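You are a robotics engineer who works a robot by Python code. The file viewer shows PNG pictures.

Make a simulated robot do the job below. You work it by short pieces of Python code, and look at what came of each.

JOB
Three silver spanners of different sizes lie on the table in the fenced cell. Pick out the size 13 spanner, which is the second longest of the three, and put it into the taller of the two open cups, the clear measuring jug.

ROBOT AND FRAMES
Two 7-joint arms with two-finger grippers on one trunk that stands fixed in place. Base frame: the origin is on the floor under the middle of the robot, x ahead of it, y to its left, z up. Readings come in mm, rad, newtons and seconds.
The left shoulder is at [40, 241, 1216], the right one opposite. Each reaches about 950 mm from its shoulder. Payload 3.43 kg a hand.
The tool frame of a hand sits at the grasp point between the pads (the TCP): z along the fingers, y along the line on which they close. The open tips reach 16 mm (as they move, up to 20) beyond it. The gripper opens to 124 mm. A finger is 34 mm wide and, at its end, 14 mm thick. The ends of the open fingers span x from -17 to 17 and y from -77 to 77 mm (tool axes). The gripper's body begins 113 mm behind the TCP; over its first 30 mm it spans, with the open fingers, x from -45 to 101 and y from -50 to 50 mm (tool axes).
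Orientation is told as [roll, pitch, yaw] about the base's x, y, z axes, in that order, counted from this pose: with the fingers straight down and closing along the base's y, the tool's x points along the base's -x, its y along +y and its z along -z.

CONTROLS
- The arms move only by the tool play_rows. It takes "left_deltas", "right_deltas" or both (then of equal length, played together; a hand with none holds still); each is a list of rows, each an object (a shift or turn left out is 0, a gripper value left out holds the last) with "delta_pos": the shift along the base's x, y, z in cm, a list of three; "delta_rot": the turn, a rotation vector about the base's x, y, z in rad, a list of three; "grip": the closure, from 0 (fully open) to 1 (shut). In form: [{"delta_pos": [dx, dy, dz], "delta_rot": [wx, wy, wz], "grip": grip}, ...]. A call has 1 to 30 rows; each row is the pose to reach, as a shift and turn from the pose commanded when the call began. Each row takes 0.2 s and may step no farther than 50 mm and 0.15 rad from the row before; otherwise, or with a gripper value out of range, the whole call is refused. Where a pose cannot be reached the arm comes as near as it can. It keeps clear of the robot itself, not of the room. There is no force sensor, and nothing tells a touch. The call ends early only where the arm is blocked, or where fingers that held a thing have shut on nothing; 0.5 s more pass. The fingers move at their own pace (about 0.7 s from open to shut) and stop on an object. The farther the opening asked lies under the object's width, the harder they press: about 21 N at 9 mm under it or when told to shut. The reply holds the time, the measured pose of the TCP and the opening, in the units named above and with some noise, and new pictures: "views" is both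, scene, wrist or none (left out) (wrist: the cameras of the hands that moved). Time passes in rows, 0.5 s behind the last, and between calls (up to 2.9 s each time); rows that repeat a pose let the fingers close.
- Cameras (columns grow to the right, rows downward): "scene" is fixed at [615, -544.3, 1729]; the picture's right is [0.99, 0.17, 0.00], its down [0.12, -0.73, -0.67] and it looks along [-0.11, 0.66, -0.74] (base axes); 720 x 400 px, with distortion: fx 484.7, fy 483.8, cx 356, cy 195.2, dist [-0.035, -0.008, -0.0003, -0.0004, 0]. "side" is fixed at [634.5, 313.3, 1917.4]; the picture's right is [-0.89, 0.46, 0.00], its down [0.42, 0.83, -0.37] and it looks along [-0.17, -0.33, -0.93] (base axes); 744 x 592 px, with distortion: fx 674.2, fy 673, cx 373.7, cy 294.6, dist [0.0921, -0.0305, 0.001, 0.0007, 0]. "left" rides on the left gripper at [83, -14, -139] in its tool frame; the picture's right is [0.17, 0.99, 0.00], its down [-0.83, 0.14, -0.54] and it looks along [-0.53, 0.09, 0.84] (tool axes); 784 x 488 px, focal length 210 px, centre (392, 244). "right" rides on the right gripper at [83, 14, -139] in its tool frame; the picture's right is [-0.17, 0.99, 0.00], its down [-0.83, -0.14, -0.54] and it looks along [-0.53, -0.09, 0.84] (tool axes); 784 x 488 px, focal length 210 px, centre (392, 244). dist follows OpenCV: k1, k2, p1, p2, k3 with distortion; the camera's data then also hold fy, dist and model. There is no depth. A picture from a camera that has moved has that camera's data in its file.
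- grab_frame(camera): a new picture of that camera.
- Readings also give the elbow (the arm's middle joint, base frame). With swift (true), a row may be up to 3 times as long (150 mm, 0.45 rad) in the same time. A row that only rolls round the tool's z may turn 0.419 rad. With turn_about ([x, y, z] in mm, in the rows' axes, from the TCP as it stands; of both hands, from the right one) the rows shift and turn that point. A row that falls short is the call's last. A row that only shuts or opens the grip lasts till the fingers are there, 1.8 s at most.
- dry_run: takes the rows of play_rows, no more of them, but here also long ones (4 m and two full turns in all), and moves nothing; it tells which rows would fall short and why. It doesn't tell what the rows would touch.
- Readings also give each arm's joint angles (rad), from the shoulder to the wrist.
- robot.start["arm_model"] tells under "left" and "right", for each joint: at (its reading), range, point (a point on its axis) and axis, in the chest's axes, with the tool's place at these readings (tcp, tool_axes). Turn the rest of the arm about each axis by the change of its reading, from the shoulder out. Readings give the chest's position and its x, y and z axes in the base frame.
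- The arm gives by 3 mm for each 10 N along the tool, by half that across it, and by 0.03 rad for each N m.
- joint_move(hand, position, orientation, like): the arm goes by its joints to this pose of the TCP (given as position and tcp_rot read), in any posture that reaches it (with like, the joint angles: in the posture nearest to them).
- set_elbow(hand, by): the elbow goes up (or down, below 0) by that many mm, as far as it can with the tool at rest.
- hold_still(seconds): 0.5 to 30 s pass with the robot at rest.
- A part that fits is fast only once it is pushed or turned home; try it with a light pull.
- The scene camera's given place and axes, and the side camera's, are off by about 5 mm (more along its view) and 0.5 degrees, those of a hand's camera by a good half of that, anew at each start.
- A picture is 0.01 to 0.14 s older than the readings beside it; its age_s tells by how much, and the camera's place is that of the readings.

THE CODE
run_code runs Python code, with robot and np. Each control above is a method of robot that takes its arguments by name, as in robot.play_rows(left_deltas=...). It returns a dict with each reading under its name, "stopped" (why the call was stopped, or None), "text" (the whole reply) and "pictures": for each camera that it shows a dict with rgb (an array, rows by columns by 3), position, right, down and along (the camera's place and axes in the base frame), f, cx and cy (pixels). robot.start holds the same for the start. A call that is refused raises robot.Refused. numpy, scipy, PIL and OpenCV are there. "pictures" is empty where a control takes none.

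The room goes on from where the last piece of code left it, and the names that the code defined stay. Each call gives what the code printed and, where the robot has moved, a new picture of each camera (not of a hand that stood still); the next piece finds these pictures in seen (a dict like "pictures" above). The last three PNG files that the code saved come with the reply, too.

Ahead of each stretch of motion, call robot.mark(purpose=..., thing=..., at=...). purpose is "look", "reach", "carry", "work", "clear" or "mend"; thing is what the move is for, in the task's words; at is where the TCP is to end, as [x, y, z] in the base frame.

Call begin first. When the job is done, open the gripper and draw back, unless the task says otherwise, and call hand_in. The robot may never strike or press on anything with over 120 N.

Request:
begin()

```text
The code runs in /workdir/runs/start0.
t: 0.0
left_position: [298.8, 164.6, 1297.4]
left_tcp_rot: [-0.001, 0.0, 0.054]
left_grip_width: 123.8
left_joint angles: [2.656, 0.749, -1.792, 2.026, -1.372, 2.131, -2.562]
left_elbow: [181.0, 466.9, 1468.2]
right_position: [326.3, -93.2, 1265.8]
right_tcp_rot: [0.001, 0.0, 0.051]
right_grip_width: 124.0
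right_joint angles: [2.175, 0.564, -1.339, 1.977, -1.702, 2.306, -2.464]
right_elbow: [303.4, -412.2, 1406.9]
chest position: [0.6, -1.1, 1215.5]
chest axes: [[1.0, 0.0, 0.0], [0.0, 1.0, 0.0], [0.0, 0.0, 1.0]]
at 0 s; pictures: scene, right, left, side
```

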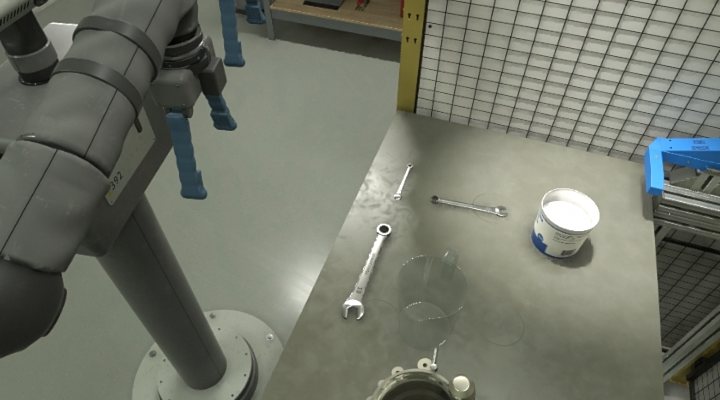

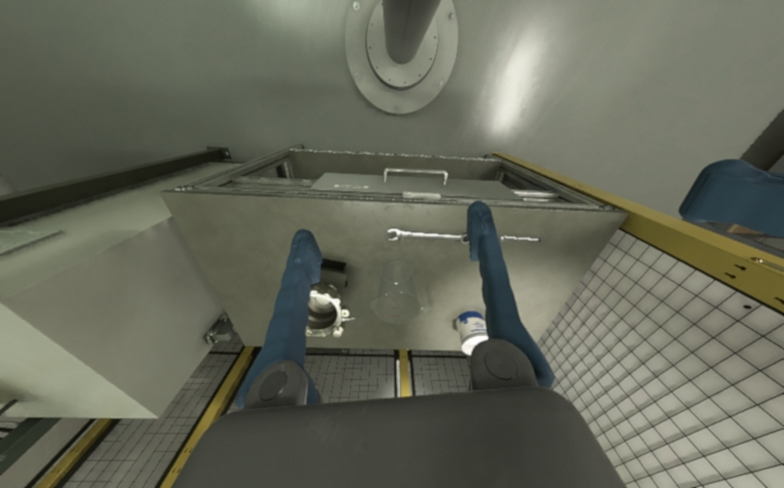

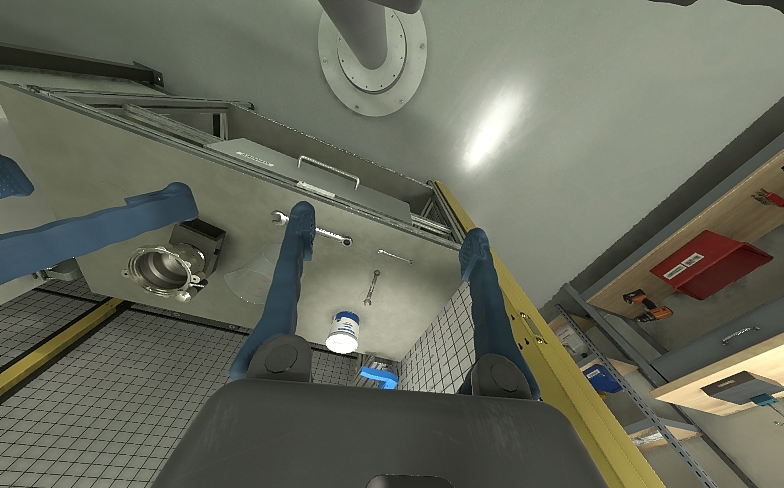

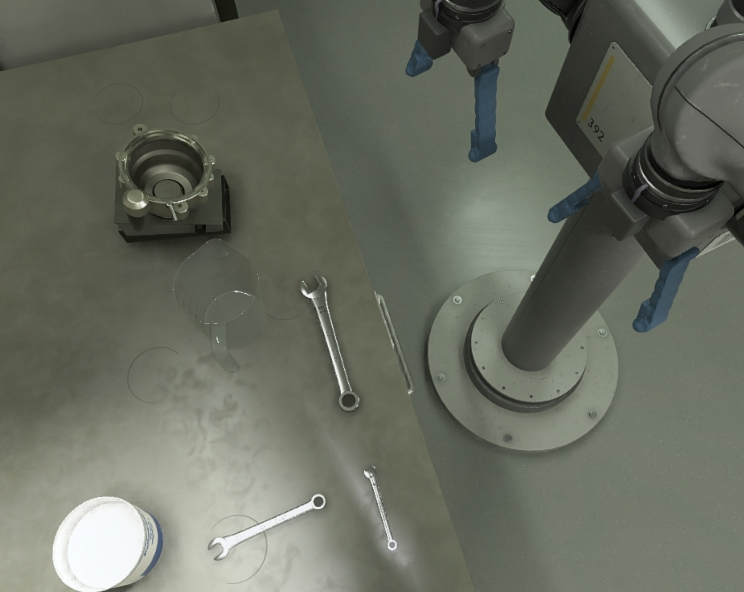

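```python
import cv2
from PIL import Image
print(robot.start.keys())
P=robot.start['pictures']
for k,v in P.items():
    print(k,{a:b for a,b in v.items() if a!='rgb'})
print(robot.start['arm_model'])
def crop(p,x0,y0,x1,y1,s,name,grid=True):
    im=p['rgb'][y0:y1,x0:x1]
    im=cv2.resize(np.ascontiguousarray(im),None,fx=s,fy=s,interpolation=cv2.INTER_CUBIC)
    if grid:
        for x in range((x0//10+1)*10,x1,10):
            X=int((x-x0+.5)*s); cv2.line(im,(X,0),(X,8),(255,255,0),1)
            if x%20==0: cv2.putText(im,str(x),(X-12,20),0,.4,(255,255,0))
        for y in range((y0//10+1)*10,y1,10):
            Y=int((y-y0+.5)*s); cv2.line(im,(0,Y),(8,Y),(255,255,0),1)
            if y%20==0: cv2.putText(im,str(y),(10,Y+4),0,.4,(255,255,0))
    Image.fromarray(im).save(name)
crop(P['scene'],320,140,620,400,4,'a.png')
crop(P['side'],150,220,420,430,4,'b.png')
crop(P['side'],180,440,420,592,5,'c.png')
```

```text
dict_keys(['stopped', 'text', 't', 'left_position', 'left_tcp_rot', 'left_grip_width', 'left_joint angles', 'left_elbow', 'right_position', 'right_tcp_rot', 'right_grip_width', 'right_joint angles', 'right_elbow', 'chest position', 'chest axes', 'pictures', 'arm_model'])
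scene {'position': array([ 615. , -544.3, 1729. ]), 'right': array([0.986, 0.167, 0.   ]), 'down': array([ 0.1236, -0.7296, -0.6726]), 'along': array([-0.1123,  0.6631, -0.74  ]), 'f': 484.7, 'cx': 356.0, 'cy': 195.2, 'fy': 483.8, 'dist': array([-0.035 , -0.008 , -0.0003, -0.0004,  0.    ]), 'model': 'radial', 'age_s': 0.051}
right {'position': array([ 242.2,  -83.6, 1405.5]), 'right': array([1.159e-01, 9.933e-01, 5.000e-04]), 'down': array([ 0.8369, -0.098 ,  0.5385]), 'along': array([ 0.535 , -0.062 , -0.8426]), 'f': 210.5, 'cx': 392.0, 'cy': 244.0, 'age_s': 0.044}
left {'position': array([ 216.4,  143.8, 1436.2]), 'right': array([-0.2191,  0.9757, -0.002 ]), 'down': array([0.8212, 0.1855, 0.5396]), 'along': array([ 0.5268,  0.1166, -0.842 ]), 'f': 210.5, 'cx': 392.0, 'cy': 244.0, 'age_s': 0.028}
side {'position': array([ 634.5,  313.3, 1917.4]), 'right': array([-0.8894,  0.4572,  0.    ]), 'down': array([ 0.4244,  0.8256, -0.372 ]), 'along': array([-0.1701, -0.3308, -0.9282]), 'f': 674.2, 'cx': 373.7, 'cy': 294.6, 'fy': 673.0, 'dist': array([ 0.0921, -0.0305,  0.001 ,  0.0007,  0.    ]), 'model': 'radial', 'age_s': 0.025}
{'left': {'at': [2.65639, 0.74857, -1.79333, 2.0265, -1.37113, 2.13052, -2.56249], 'range': [[-1.15192, 2.96706], [-0.40143, 2.56563], [-2.56563, 2.56563], [0.03491, 2.51327], [-2.86234, 2.86234], [-2.86234, 2.86234], [-3.00197, 3.00197]], 'point': [[40.0, 168.3, 0.0], [40.0, 241.2, 0.0], [77.5, 316.0, 71.2], [180.9, 468.2, 252.5], [229.7, 377.3, 293.3], [298.2, 164.3, 327.1], [298.2, 164.2, 272.1]], 'axis': [[0.0, -1.0, 0.0], [-0.8846, 0.0, 0.4664], [-0.3417, -0.6807, -0.648], [0.7927, 0.1616, -0.5877], [-0.3029, 0.9412, -0.1497], [0.4336, 0.7503, 0.499], [-0.0003, 0.0017, 1.0]], 'slides': [False, False, False, False, False, False, False], 'tcp': [298.3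, 163.9, 82.1], 'tool_axes': [[-0.9985, -0.0544, -0.0002], [-0.0544, 0.9985, -0.0018], [0.0003, -0.0017, -1.0]]}, 'right': {'at': [2.17433, 0.56339, -1.33919, 1.97816, -1.70222, 2.30558, -2.46388], 'range': [[-1.15192, 2.96706], [-0.40143, 2.56563], [-2.56563, 2.56563], [0.03491, 2.51327], [-2.86234, 2.86234], [-2.86234, 2.86234], [-3.00197, 3.00197]], 'point': [[40.0, -168.4, 0.0], [40.0, -241.3, 0.0], [116.5, -299.9, 52.7], [304.3, -411.1, 190.9], [327.7, -313.3, 237.7], [327.1, -94.5, 295.2], [327.1, -94.4, 240.2]], 'axis': [[0.0, -1.0, 0.0], [0.5675, 0.0, -0.8234], [0.6961, -0.534, 0.4798], [-0.6533, -0.1941, 0.7318], [-0.0025, 0.9671, 0.2543], [-0.577, 0.6468, -0.4987], [-0.0006, 0.0017, -1.0]], 'slides': [False, False, False, False, False, False, False], 'tcp': [327.0, -94.1, 50.2], 'tool_axes': [[-0.9987, -0.0512, 0.0005], [-0.0512, 0.9987, 0.0018], [-0.0006, 0.0017, -1.0]]}}
at 0 s; pictures: a.png, b.png, c.png
```

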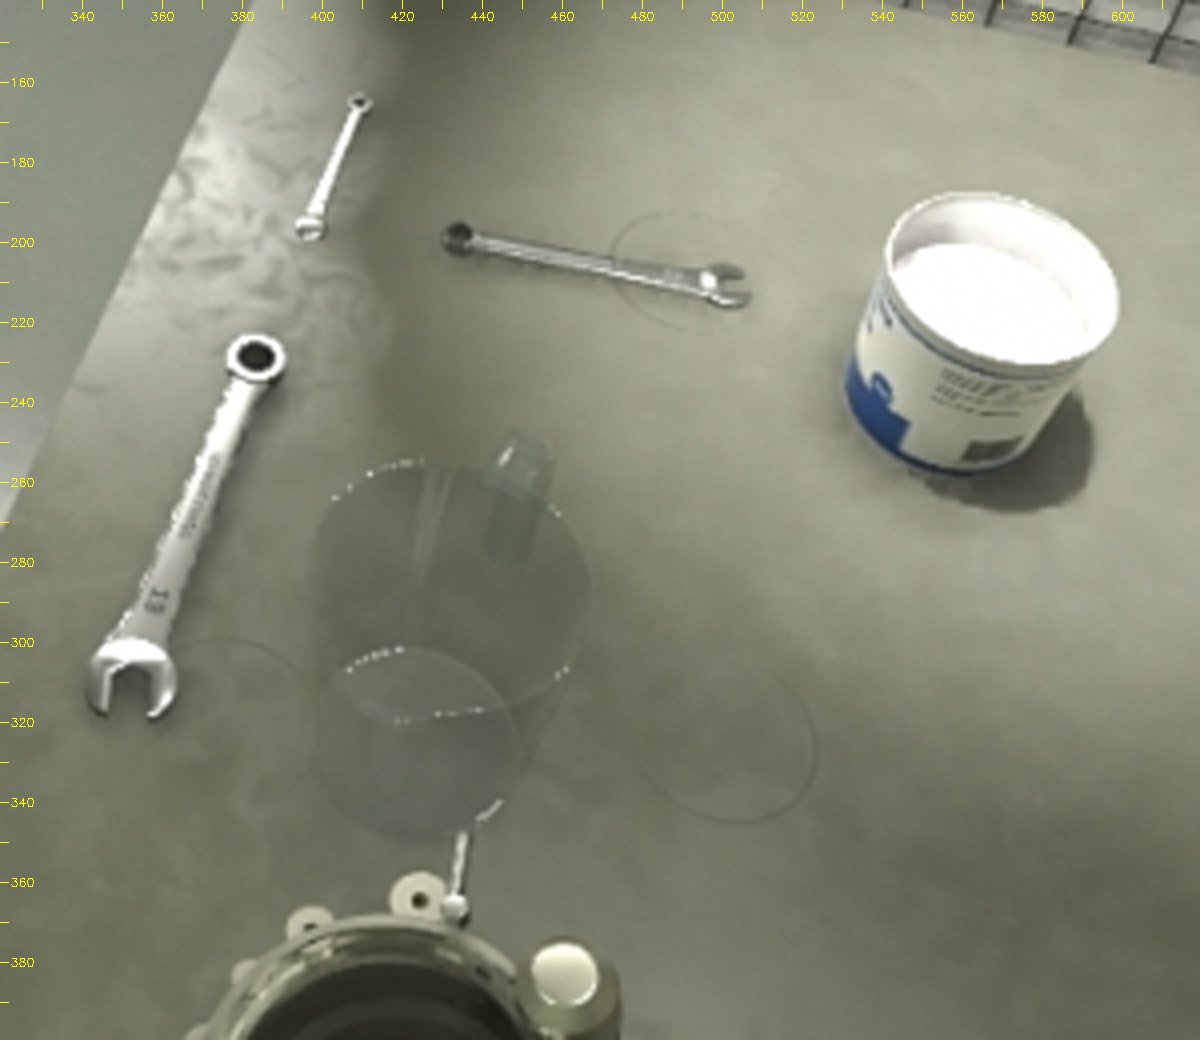

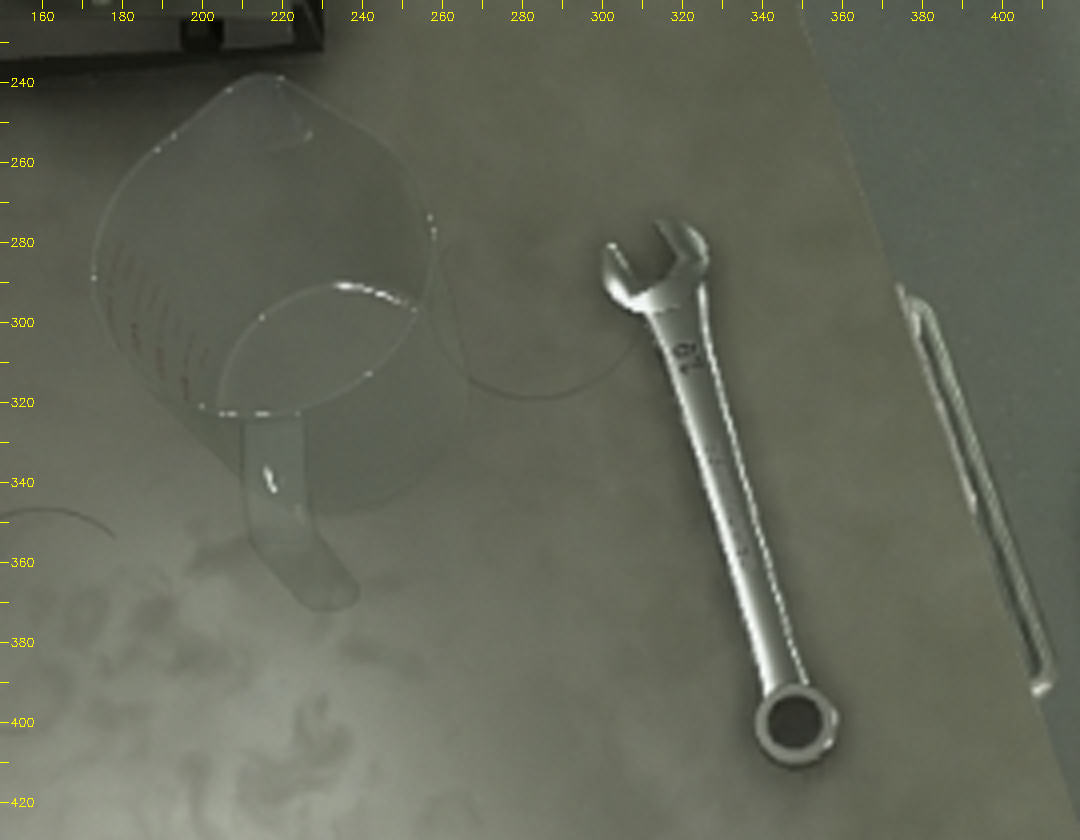

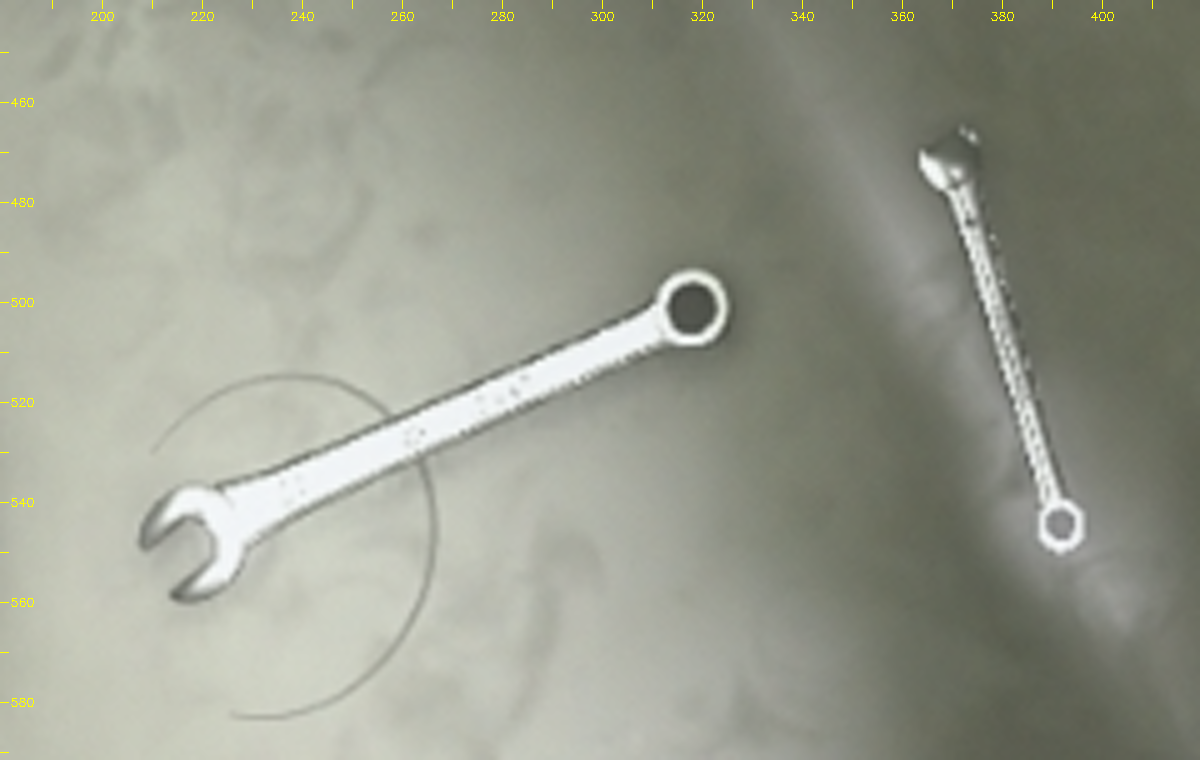

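```python
def ray(p,u,v):
    K=np.array([[p['f'],0,p['cx']],[0,p.get('fy',p['f']),p['cy']],[0,0,1]])
    d=p.get('dist',None)
    x,y=cv2.undistortPoints(np.array([[[u,v]]],float),K,None if d is None else np.array(d,float))[0,0]
    r=x*np.array(p['right'])+y*np.array(p['down'])+np.array(p['along'])
    return np.array(p['position'],float),r/np.linalg.norm(r)
def proj(p,X):
    X=np.atleast_2d(X).astype(float)-p['position']
    C=np.stack([X@p['right'],X@p['down'],X@p['along']],1)
    K=np.array([[p['f'],0,p['cx']],[0,p.get('fy',p['f']),p['cy']],[0,0,1]])
    d=p.get('dist',np.zeros(5))
    return cv2.projectPoints(C,np.zeros(3),np.zeros(3),K,np.array(d,float))[0][:,0]
def tri(obs):
    A=np.zeros((3,3));b=np.zeros(3);rs=[]
    for p,u,v in obs:
        o,r=ray(p,u,v);M=np.eye(3)-np.outer(r,r);A+=M;b+=M@o;rs.append((o,M))
    X=np.linalg.solve(A,b)
    return X.round(1),[round(float(np.linalg.norm(M@(X-o))),1) for o,M in rs]
def onz(p,u,v,z):
    o,r=ray(p,u,v);return o+r*(z-o[2])/r[2]
sc,sd=P['scene'],P['side']
def A(x,y): return (sc,320+x/4-.5,140+y/4-.5)
def B(x,y): return (sd,150+x/4-.5,220+y/4-.5)
def C(x,y): return (sd,180+x/5-.5,440+y/5-.5)
print('ring19',tri([A(256,357),B(796,722)]))
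print('jaw19',tri([A(133,665),B(655,287)]))
print('ring13',tri([A(458,237),C(692,307)]))
print('jaw13',tri([A(717,283),C(211,535)]))
print('ring8',tri([A(359,102),C(1061,524)]))
print('handle',tri([A(510,490),B(272,418)]))
print('spout',tri([A(405,722),B(262,75)]))
print('base',tri([A(412,742),B(345,400)]))
crop(P['left'],200,180,440,370,5,'a.png')
crop(P['right'],300,200,560,370,4,'b.png')
```

```text
ring19 (array([564.7,  92.7, 923.4]), [1.4, 1.4])
jaw19 (array([533.4, -93.6, 914.8]), [0.9, 0.9])
ring13 (array([665.8, 200.4, 918.7]), [0.8, 0.8])
jaw13 (array([808.8, 192.4, 915.9]), [1.7, 1.7])
ring8 (array([600.2, 297.9, 920.5]), [1.3, 1.3])
handle (array([ 686.5,  -56.9, 1044.8]), [2.6, 2.6])
spout (array([ 645.3, -176.1, 1051.8]), [8.1, 8.1])
base (array([ 664.4, -108.3,  908.8]), [1.1, 1.1])
at 0 s; pictures: a.png, b.png
```

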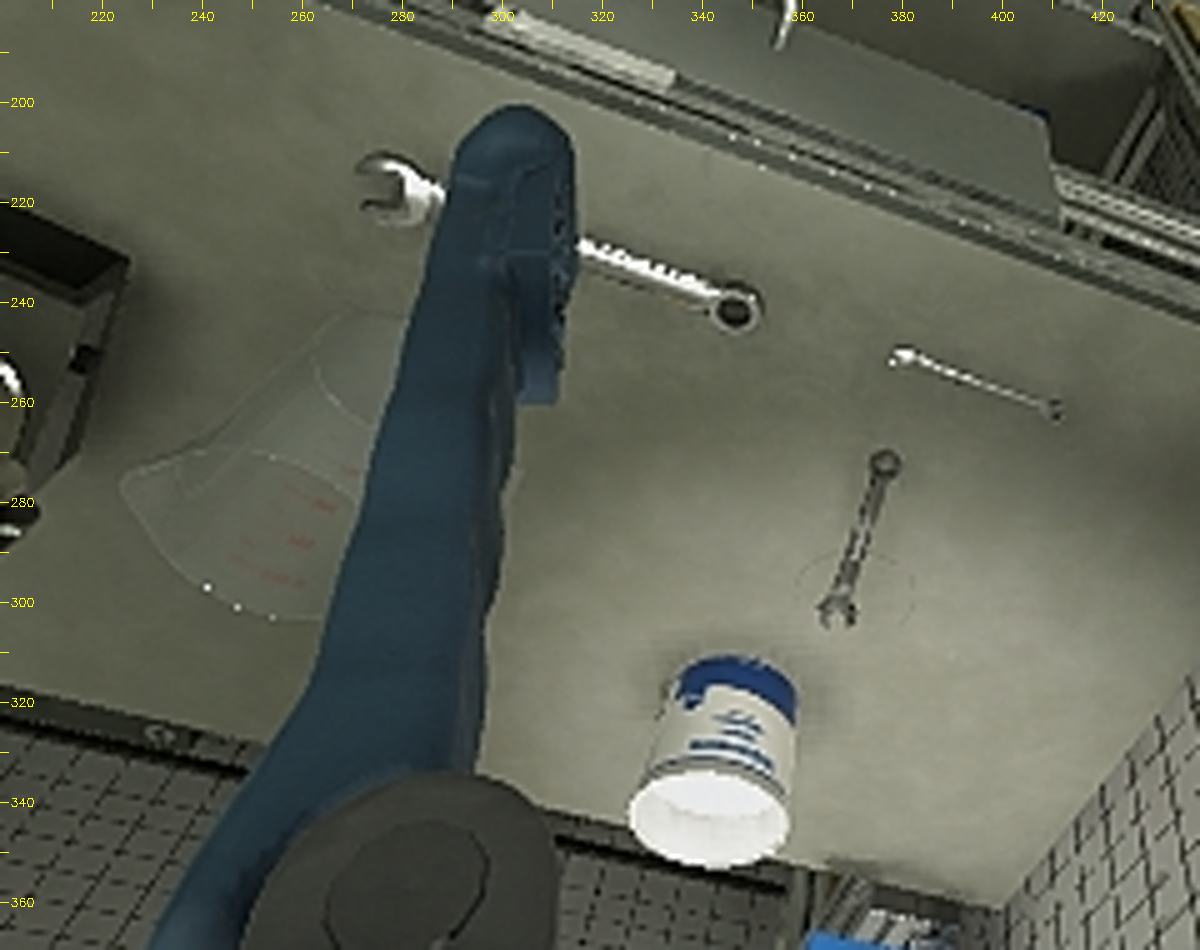

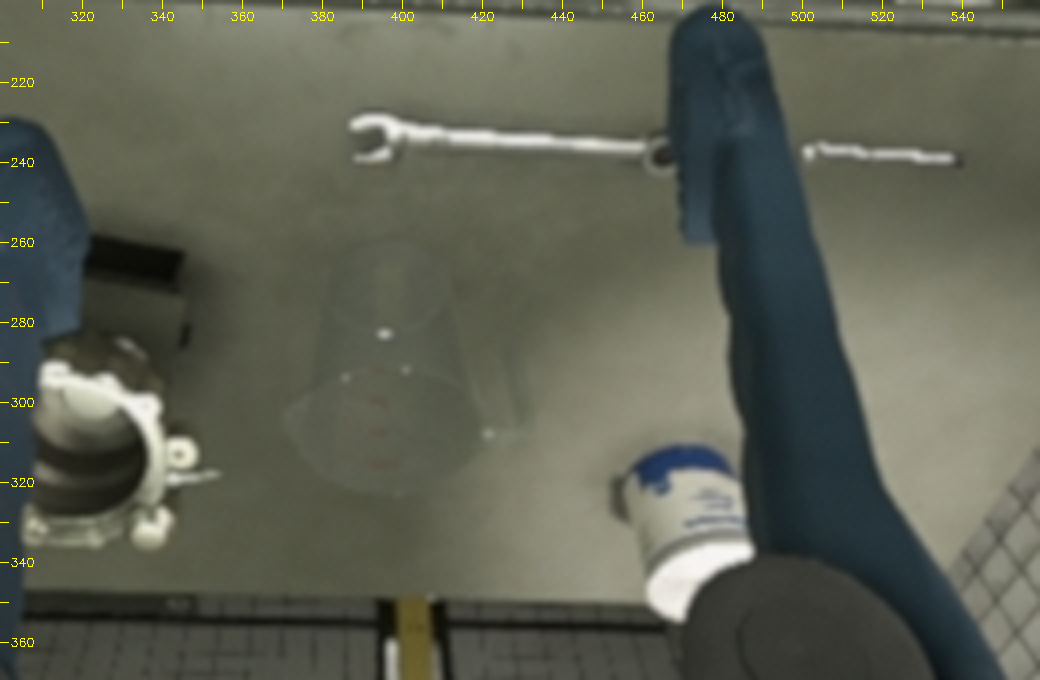

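```python
def avg(cam,n=6):
    ims=[]
    for i in range(n):
        r=robot.grab_frame(camera=cam); p=r['pictures'][cam]; ims.append(p['rgb'].astype(float))
    p=dict(p); p['rgb']=np.mean(ims,0).round().astype(np.uint8); p['fl']=np.mean(ims,0); return p
S0={c:avg(c) for c in ['scene','side','left','right']}
crop(S0['scene'],140,40,260,210,6,'a.png')
crop(S0['side'],390,0,744,350,3,'b.png')
crop(S0['left'],200,180,580,420,3,'c.png')
```

```text
at 0 s; pictures: a.png, b.png, c.png
```

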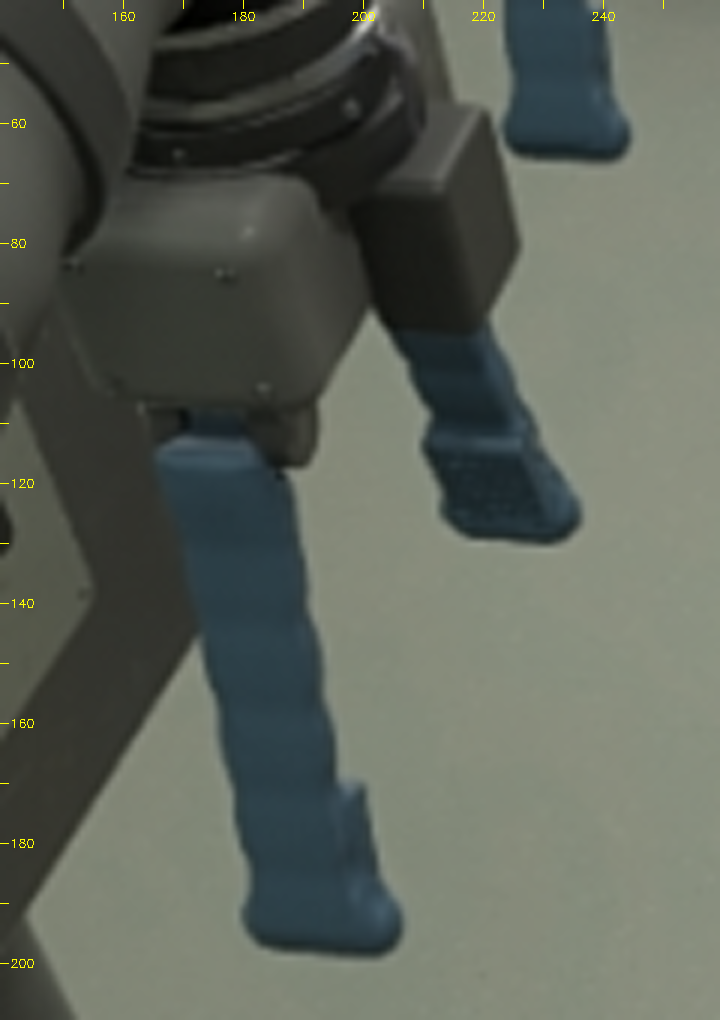

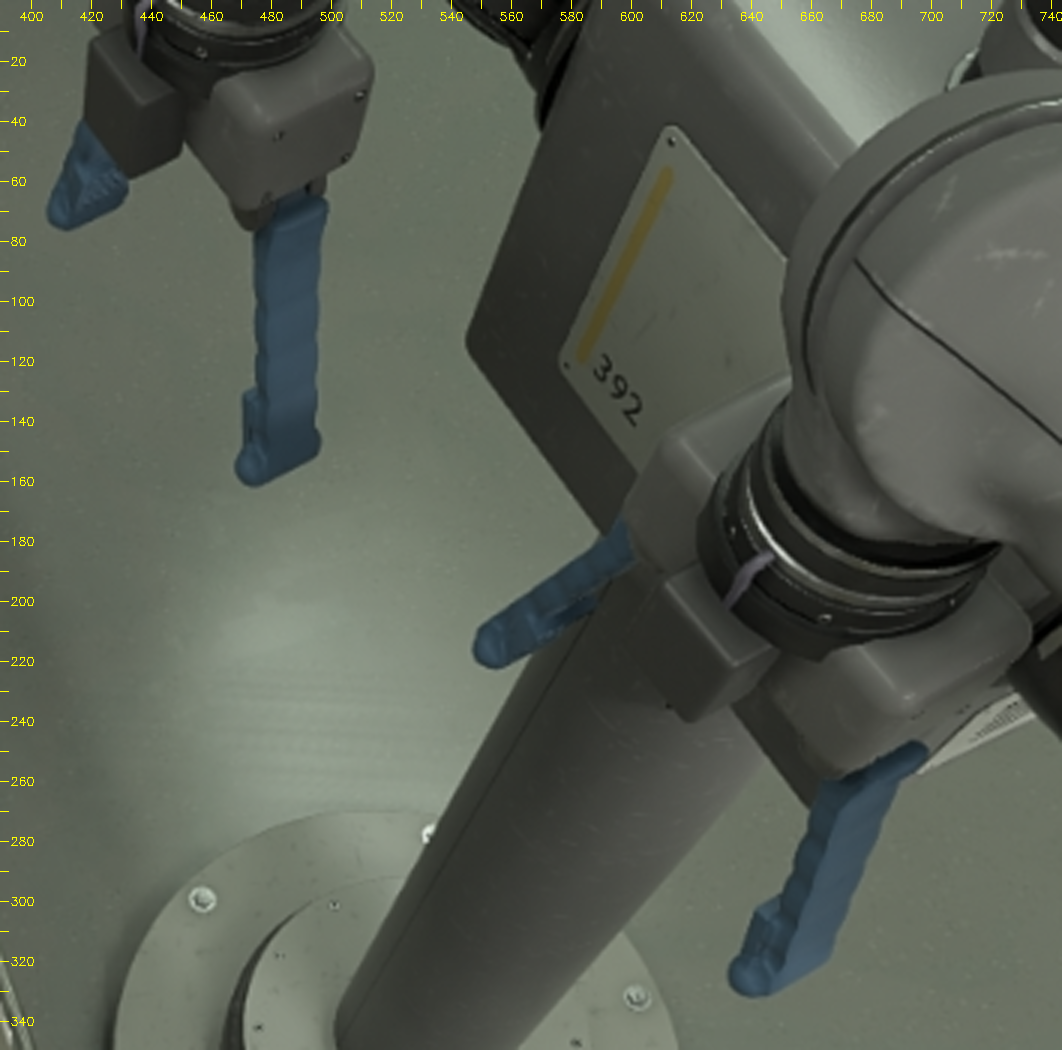

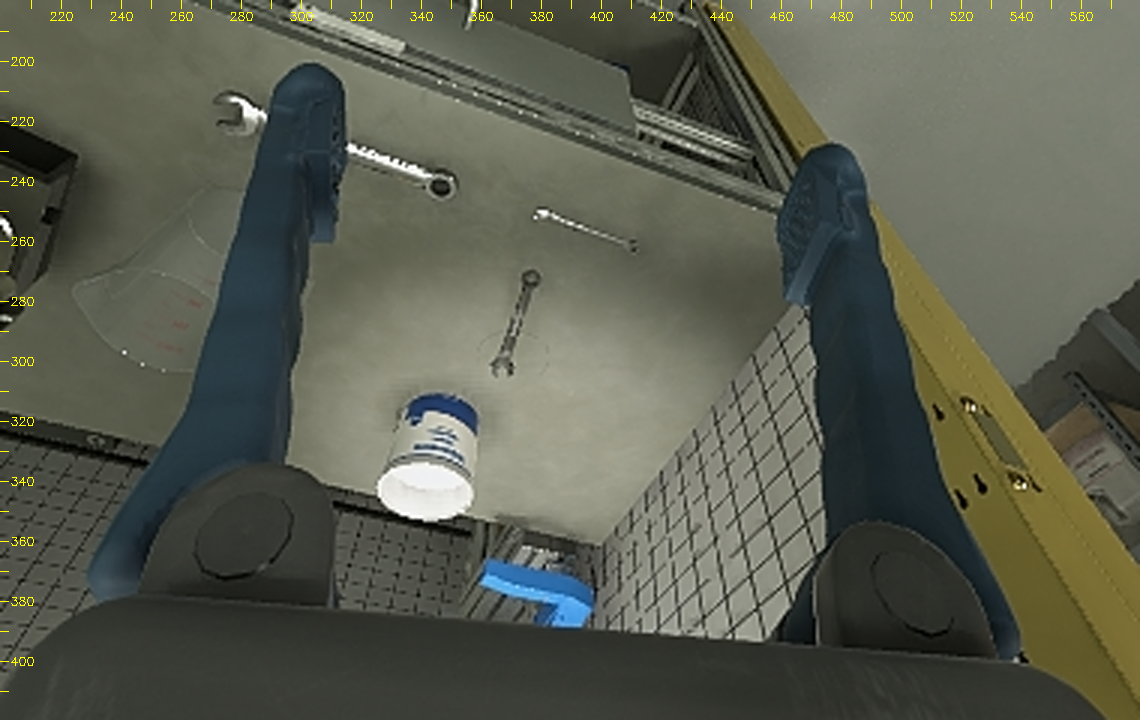

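```python
def enh(p,x0,y0,x1,y1,s,name,pts=None,lo=1,hi=99,hp=None):
    q=dict(p); f=p.get('fl',p['rgb'].astype(float))
    if hp: f=f-cv2.GaussianBlur(f,(0,0),hp)
    a,b=np.percentile(f[y0:y1,x0:x1],[lo,hi])
    q['rgb']=np.clip((f-a)/(b-a)*255,0,255).astype(np.uint8)
    crop(q,x0,y0,x1,y1,s,name)
    if pts is not None:
        im=np.array(Image.open(name))
        for u,v in proj(p,pts): cv2.circle(im,(int((u-x0+.5)*s),int((v-y0+.5)*s)),2,(255,0,0),-1)
        Image.fromarray(im).save(name)
    return np.array(Image.open(name))
a=enh(S0['left'],275,195,335,275,9,'t.png');b=enh(S0['left'],445,215,505,295,9,'t.png')
Image.fromarray(np.hstack([a,b])).save('a.png')
enh(S0['scene'],350,235,540,360,6,'b.png',hp=6,lo=4,hi=96)
enh(S0['side'],115,225,320,415,5,'c.png',hp=6,lo=4,hi=96);
```

```text
at 0 s; pictures: a.png, b.png, c.png
```

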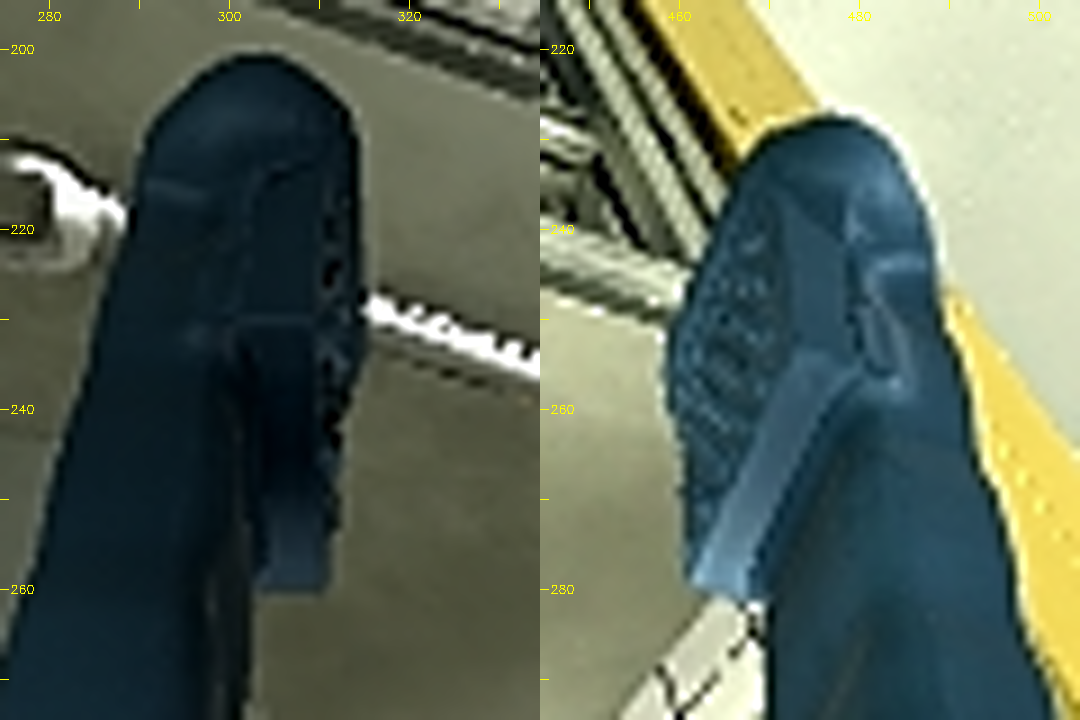

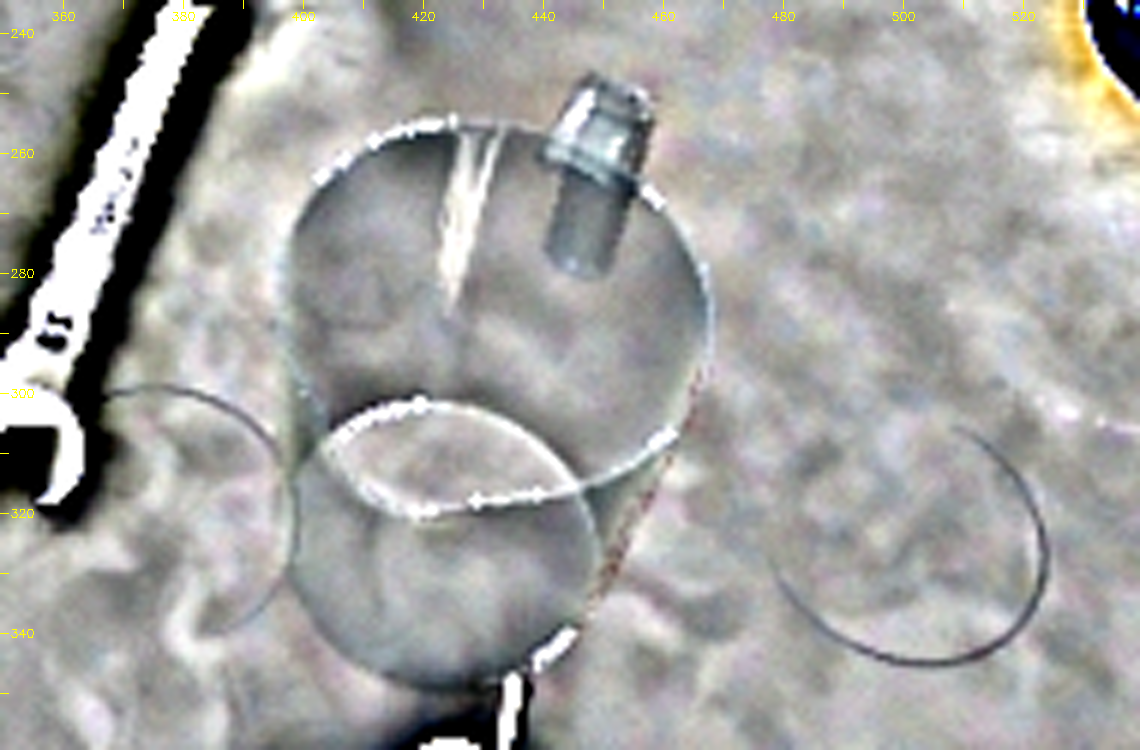

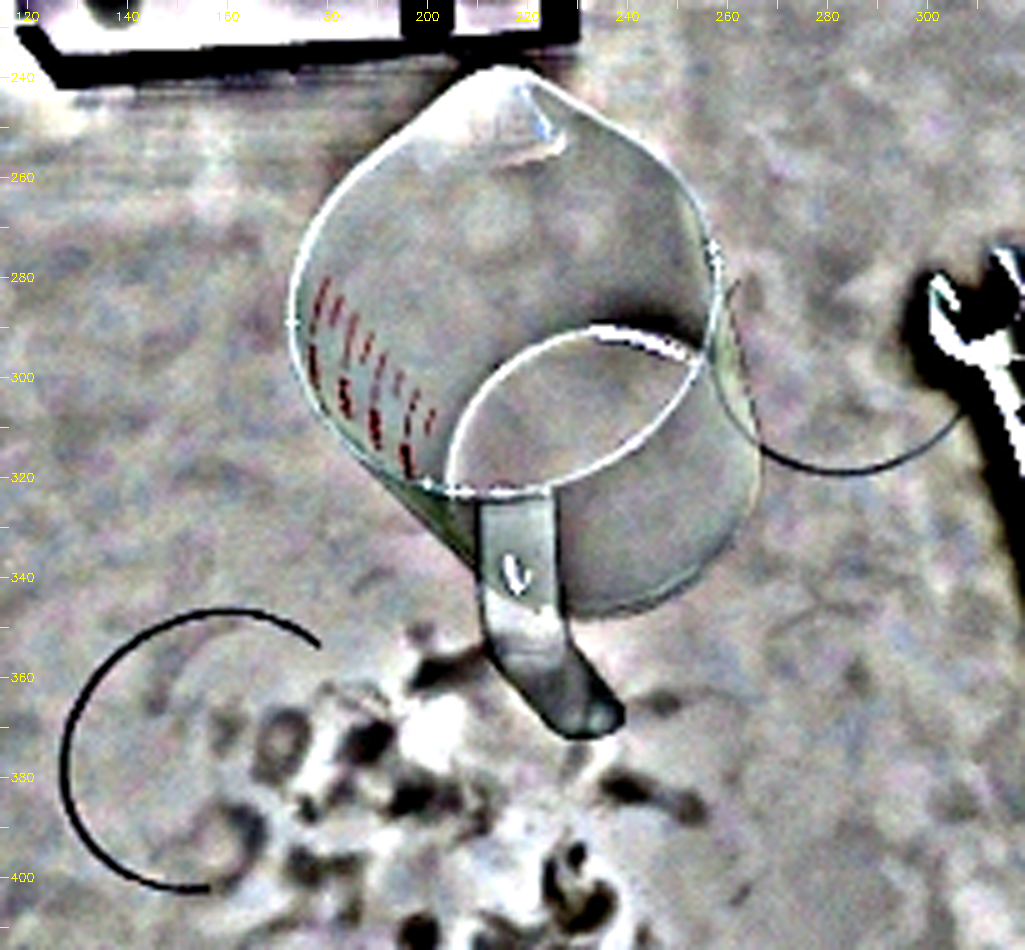

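```python
from scipy.optimize import least_squares
def A2(l): return [('scene',350+x/6-.5,235+y/6-.5) for x,y in l]
def B2(l): return [('side',115+x/5-.5,225+y/5-.5) for x,y in l]
def A1(l): return [('scene',)+A(x,y)[1:] for x,y in l]
def C1(l): return [('side',)+C(x,y)[1:] for x,y in l]
circ={
'rim':A2([(283,270),(320,178),(378,139),(450,123),(655,197),(706,275),(710,330),(665,438),(610,475)])+B2([(292,320),(305,245),(345,180),(320,410),(420,484),(490,494),(630,448),(698,362),(718,280),(700,210)]),
'base':A2([(340,437),(420,403),(500,418),(570,480),(598,560),(560,645),(450,688),(350,655),(292,560)])+B2([(450,470),(470,405),(530,350),(600,330),(680,350),(760,470),(720,555),(650,603),(590,616)]),
'st1':A2([(960,428),(1020,475),(1045,550),(1020,622),(930,664),(840,640),(790,590)])+B2([(318,645),(230,610),(130,645),(65,770),(105,855),(200,889)]),
'st2':A2([(110,395),(160,386),(230,408),(280,462),(275,595),(230,628)])+B2([(765,450),(840,472),(910,455),(955,418),(718,380),(735,290)]),
'st3':A1([(612,255),(635,222),(680,211),(625,303),(660,325),(690,331)])+C1([(152,452),(200,402),(290,374),(370,400),(437,520),(400,645),(330,703),(260,718)]),
'tub':A1([(886,255),(910,208),(970,193),(1050,210),(1105,260),(1117,305),(1085,352),(1030,364),(950,345),(900,300)])+[('side',53,552),('side',100,497),('side',146,537),('side',72,510)],
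}
init={'rim':[665,-110,1047,55],'base':[665,-110,910,45],'st1':[800,-90,910,40],'st2':[590,-120,910,40],'st3':[790,200,910,45],'tub':[930,130,1000,60]}
for k,o in circ.items():
    f=lambda q:[np.linalg.norm(onz(S0[c],u,v,q[2])[:2]-q[:2])-q[3] for c,u,v in o]
    r=least_squares(f,init[k]);print(k,r.x.round(1),np.std(r.fun).round(2))
from scipy.spatial.transform import Rotation as Rot
R0=np.diag([-1.,1,-1])
def Rtool(rpy): return Rot.from_euler('xyz',rpy).as_matrix()@R0
pts=[]
for h in ['left','right']:
    R=Rtool(robot.start[h+'_tcp_rot']);p=np.array(robot.start[h+'_position'])
    for y in (-69.5,69.5):
        for x,z in ((-17,9),(17,9),(-10,16),(10,16),(-10,9),(10,9)): pts.append(p+R@np.array([x,y,z]))
pts=np.array(pts)
enh(S0['scene'],160,0,280,210,5,'a.png',pts);enh(S0['side'],390,30,700,350,3,'b.png',pts);enh(S0['left'],270,180,520,300,4,'c.png',pts[:12]);
print([onz(*C(x,y),914).round(1) for x,y in [(143,548),(174,597),(727,293),(692,307),(640,329),(300,483),(450,400),(463,432),(600,334),(612,362)]])
```

```text
rim [ 664.7 -109.9 1051.9   58.4] 1.16
base [ 665.3 -109.   911.5   47.8] 1.27
st1 [804.9 -81.2 911.   43.6] 1.35
st2 [ 577.9 -113.   909.9   43.4] 1.0
st3 [793.8 202.4 912.   43.8] 1.2
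tub [ 923.8  131.9 1014.5   56. ] 1.77
[array([825. , 186.7, 914. ]), array([822. , 202.2, 914. ]), array([654.7, 201.1, 914. ]), array([665.1, 199.9, 914. ]), array([680.6, 198.5, 914. ]), array([780.8, 191.4, 914. ]), array([735.6, 190.9, 914. ]), array([735.7, 200.3, 914. ]), array([691.2, 194.5, 914. ]), array([691.3, 202.8, 914. ])]
at 0 s; pictures: a.png, b.png, c.png
```

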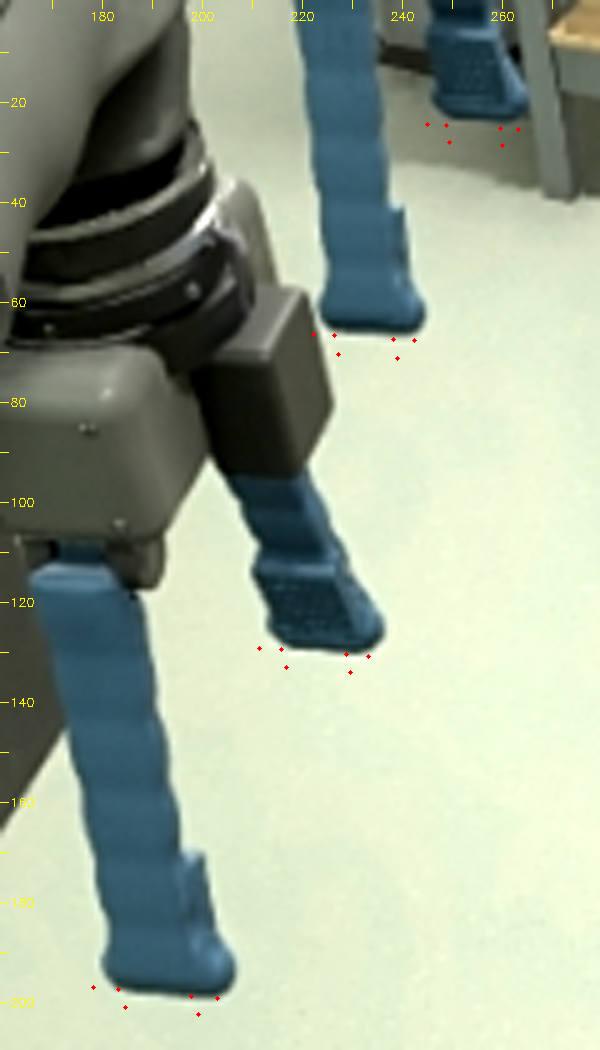

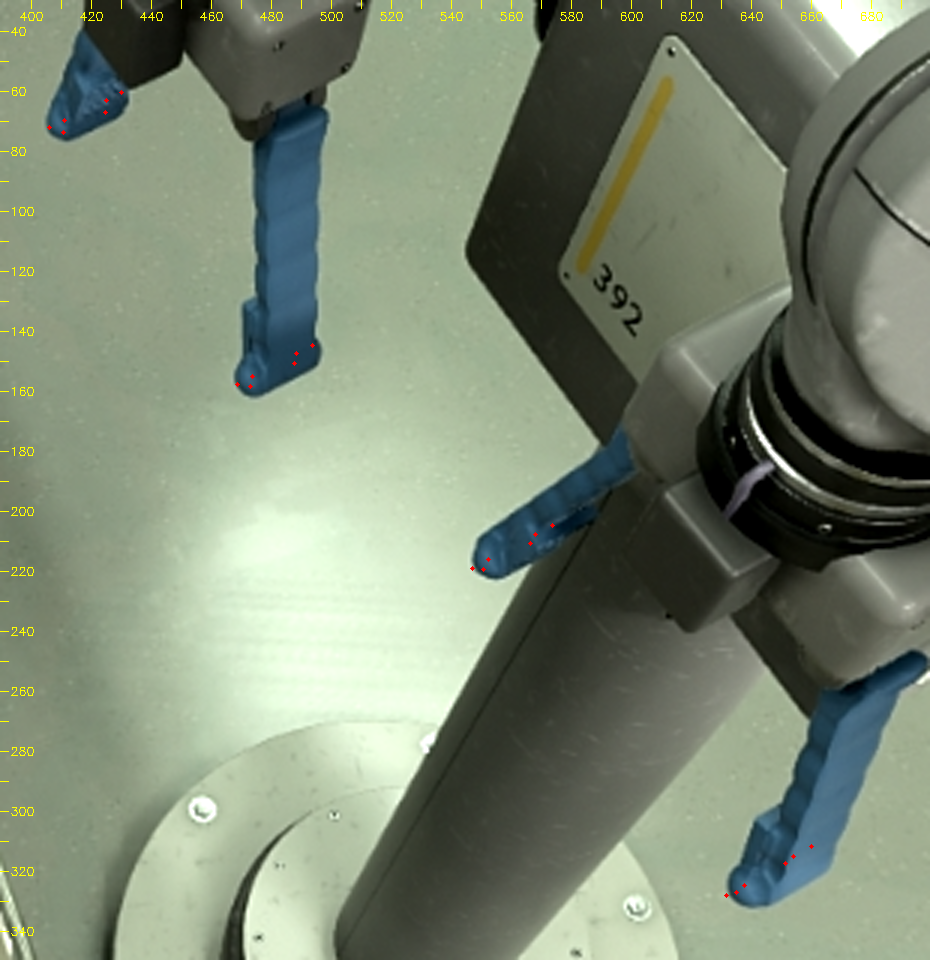

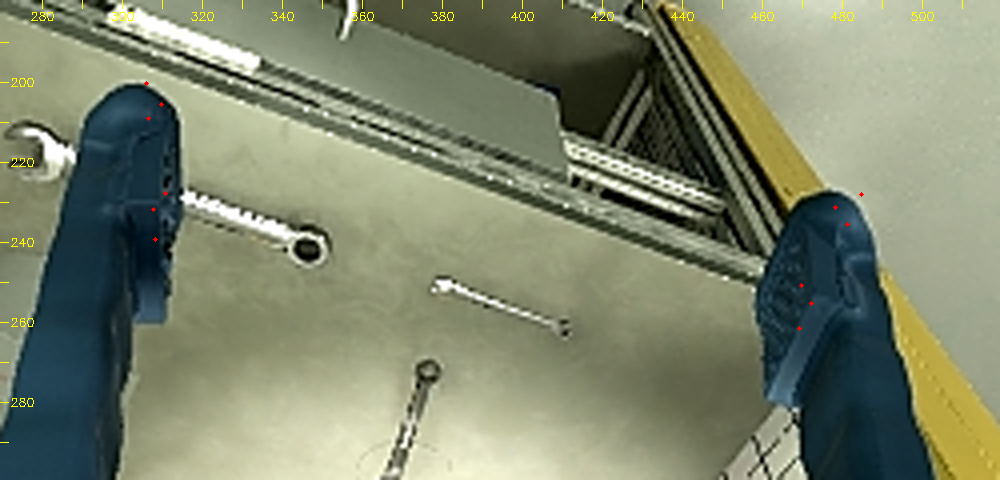

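```python
def adj(p,d):
    q=dict(p);M=np.stack([p['right'],p['down'],p['along']],1)
    q['position']=p['position']+M@d[:3];M2=M@Rot.from_rotvec(d[3:]).as_matrix()
    q['right'],q['down'],q['along']=M2.T;return q
def tp(h,v): return np.array(robot.start[h+'_position'])+Rtool(robot.start[h+'_tcp_rot'])@np.array(v)
fa=lambda x,y:(160+x/5-.5,y/5-.5); fb=lambda x,y:(390+x/3-.5,30+y/3-.5)
known=[('scene',S0['scene'],tp('right',[0,-69.5,9]),fa(169.5,966)),('scene',S0['scene'],tp('right',[0,69.5,9]),fa(327.5,627)),('scene',S0['scene'],tp('left',[0,-69.5,9]),fa(372.5,312)),('scene',S0['scene'],tp('left',[0,69.5,9]),fa(481,99)),
('side',S0['side'],tp('right',[0,-69.5,9]),fb(88,111)),('side',S0['side'],tp('right',[0,69.5,9]),fb(278,366)),('side',S0['side'],tp('left',[-11,-69.5,9]),fb(495,556)),('side',S0['side'],tp('left',[-11,69.5,9]),fb(751,885))]
L=lambda x,y:('left',S0['left'],200+x/5-.5,180+y/5-.5)
Rr=lambda x,y:('right',S0['right'],300+x/4-.5,200+y/4-.5)
a_=lambda x,y:('scene',)+A(x,y); b_=lambda x,y:('side',)+B(x,y); c_=lambda x,y:('side',)+C(x,y)
tie={'ring19':[a_(256,357),b_(796,722),L(735,311),Rr(664,154)],'jaw19':[a_(133,662),b_(655,287),L(398,191),Rr(385,138)],
'ring13':[a_(458,237),c_(692,307),L(884,464)],'jaw13':[a_(719,283),c_(211,535),L(837,611)],'ring8':[a_(359,102),c_(1061,524),L(1053,409)],
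'spout':[A2([(410,514)])[0][:1]+(sc,)+A2([(410,514)])[0][1:],b_(262,75),L(120,485),Rr(283,417)]}
cams=['scene','side','left','right']
def BA(known,tie):
    keys=list(tie);X0=np.array([tri([o[1:] for o in tie[k]])[0] for k in keys])
    sig=np.array([[4,4,7,.007,.007,.007]]*2+[[2,2,3,.004,.004,.004]]*2)
    def f(q):
        D=dict(zip(cams,q[:24].reshape(4,6)*sig));X=q[24:].reshape(-1,3);r=list(q[:24])
        for c,p,x,uv in known: r+=list((proj(adj(p,D[c]),x)[0]-uv)/1.0)
        for k,x in zip(keys,X):
            for c,p,u,v in tie[k]: r+=list((proj(adj(p,D[c]),x)[0]-(u,v))/(1.5 if k=='spout' else .5))
        return np.array(r)
    r=least_squares(f,np.r_[np.zeros(24),X0.ravel()],x_scale='jac')
    cov=np.linalg.inv(r.jac.T@r.jac);s=np.sqrt(np.diag(cov))[24:].reshape(-1,3)
    X=dict(zip(keys,r.x[24:].reshape(-1,3)))
    for k,ss in zip(keys,s): print(k,X[k].round(1),ss.round(1))
    print(r.x[:24].reshape(4,6).round(1),'res',r.fun[24:].round(1))
    return dict(zip(cams,r.x[:24].reshape(4,6)*sig)),X
D,X=BA(known,tie)
def circles(D):
    out={}
    for k,o in circ.items():
        f=lambda q:[np.linalg.norm(onz(adj(S0[c],D[c]),u,v,q[2])[:2]-q[:2])-q[3] for c,u,v in o]
        r=least_squares(f,init[k]);print(k,r.x.round(1),np.std(r.fun).round(2));out[k]=r.x
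    return out
CC=circles(D)
p0=np.array(robot.start['left_position']);Rs=Rtool(robot.start['left_tcp_rot'])
def row(p,R,p0,Rs,g=None):
    d={'delta_pos':((np.array(p)-p0)/10).tolist(),'delta_rot':Rot.from_matrix(R@Rs.T).as_rotvec().tolist()}
    if g is not None:d['grip']=float(g)
    return d
Rg=Rtool([0,0,-.07])
for yaw in (1.2,1.57,1.9,2.3):
    Rj=Rtool([0,1.1,yaw])
    r=robot.dry_run(left_deltas=[row([695,198,990],Rg,p0,Rs),row([695,198,925],Rg,p0,Rs),row([695,198,1000],Rg,p0,Rs),row([665,-120,1200],Rj,p0,Rs),row([665,-120,1040],Rj,p0,Rs)])
    print(yaw,r['text'])
```

```text
ring19 [563.7  86.7 912.5] [1.5 1.3 2.8]
jaw19 [ 532.  -101.1  906.8] [1.5 1.4 2.8]
ring13 [666.  194.7 906.6] [1.9 1.5 3.2]
jaw13 [809.7 186.3 905.4] [2.3 1.7 3.4]
ring8 [599.8 293.1 905.9] [1.8 1.7 3.3]
spout [ 642.5 -182.5 1043.9] [2.  2.  3.1]
[[-0.5  0.1 -0.2 -1.5 -0.2 -0.1]
 [-0.7  0.9  0.3  0.8  0.1  0.6]
 [ 0.6  0.   0.2 -0.1  1.   0.4]
 [ 1.   0.6  0.  -0.7  1.1  0.3]] res [-0.2 -0.1 -0.5 -0.4  0.2 -0.4  0.2 -0.2 -0.2  0.3  0.3 -0.3 -0.8  1.2
  0.2 -0.2 -0.4 -0.5 -0.3  0.5 -0.9 -0.9 -0.   0.3  1.5  1.   1.4 -1.4
  0.9  0.6  0.8  0.2  0.7  0.1  0.5 -0.1 -0.2  0.1 -0.9 -0.3 -0.6  0.2
 -0.2 -0.4  0.1  0.7  0.1 -0.3  1.1  0.8 -2.3 -0.8 -2.2  1.4 -0.6 -0.4
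 -0.5 -0.4]
rim [ 664.2 -116.7 1044.9   58.7] 0.7
base [ 664.7 -116.9  902.9   48. ] 1.11
st1 [805.3 -89.  902.4  43.8] 0.95
st2 [ 576.8 -120.7  900.7   43.6] 0.72
st3 [795.  196.3 900.6  44.2] 0.78
tub [ 923.8  124.8 1006.4   55.8] 0.99
1.2 left hand would fall short: row 1, 2, 3, 4, 5 (row 1: joint 7 at its end (1 is at the shoulder); short by 71.0 mm and 0.035 rad; no clear posture reaches the last pose from here; it does with the tool turned by [-0.087, -0.227, 0.471] rad about the base axes)
1.57 left hand would fall short: row 1, 2, 3, 4 (row 1: joint 7 at its end (1 is at the shoulder); short by 71.0 mm and 0.035 rad; another posture of the arm reaches the last pose)
1.9 left hand would fall short: row 1, 2, 3, 4 (row 1: joint 7 at its end (1 is at the shoulder); short by 71.0 mm and 0.035 rad; another posture of the arm reaches the last pose)
2.3 left hand would fall short: row 1, 2, 3, 4 (row 1: joint 7 at its end (1 is at the shoulder); short by 71.0 mm and 0.035 rad; another posture of the arm reaches the last pose)
at 0 s; pictures: scene, side
```

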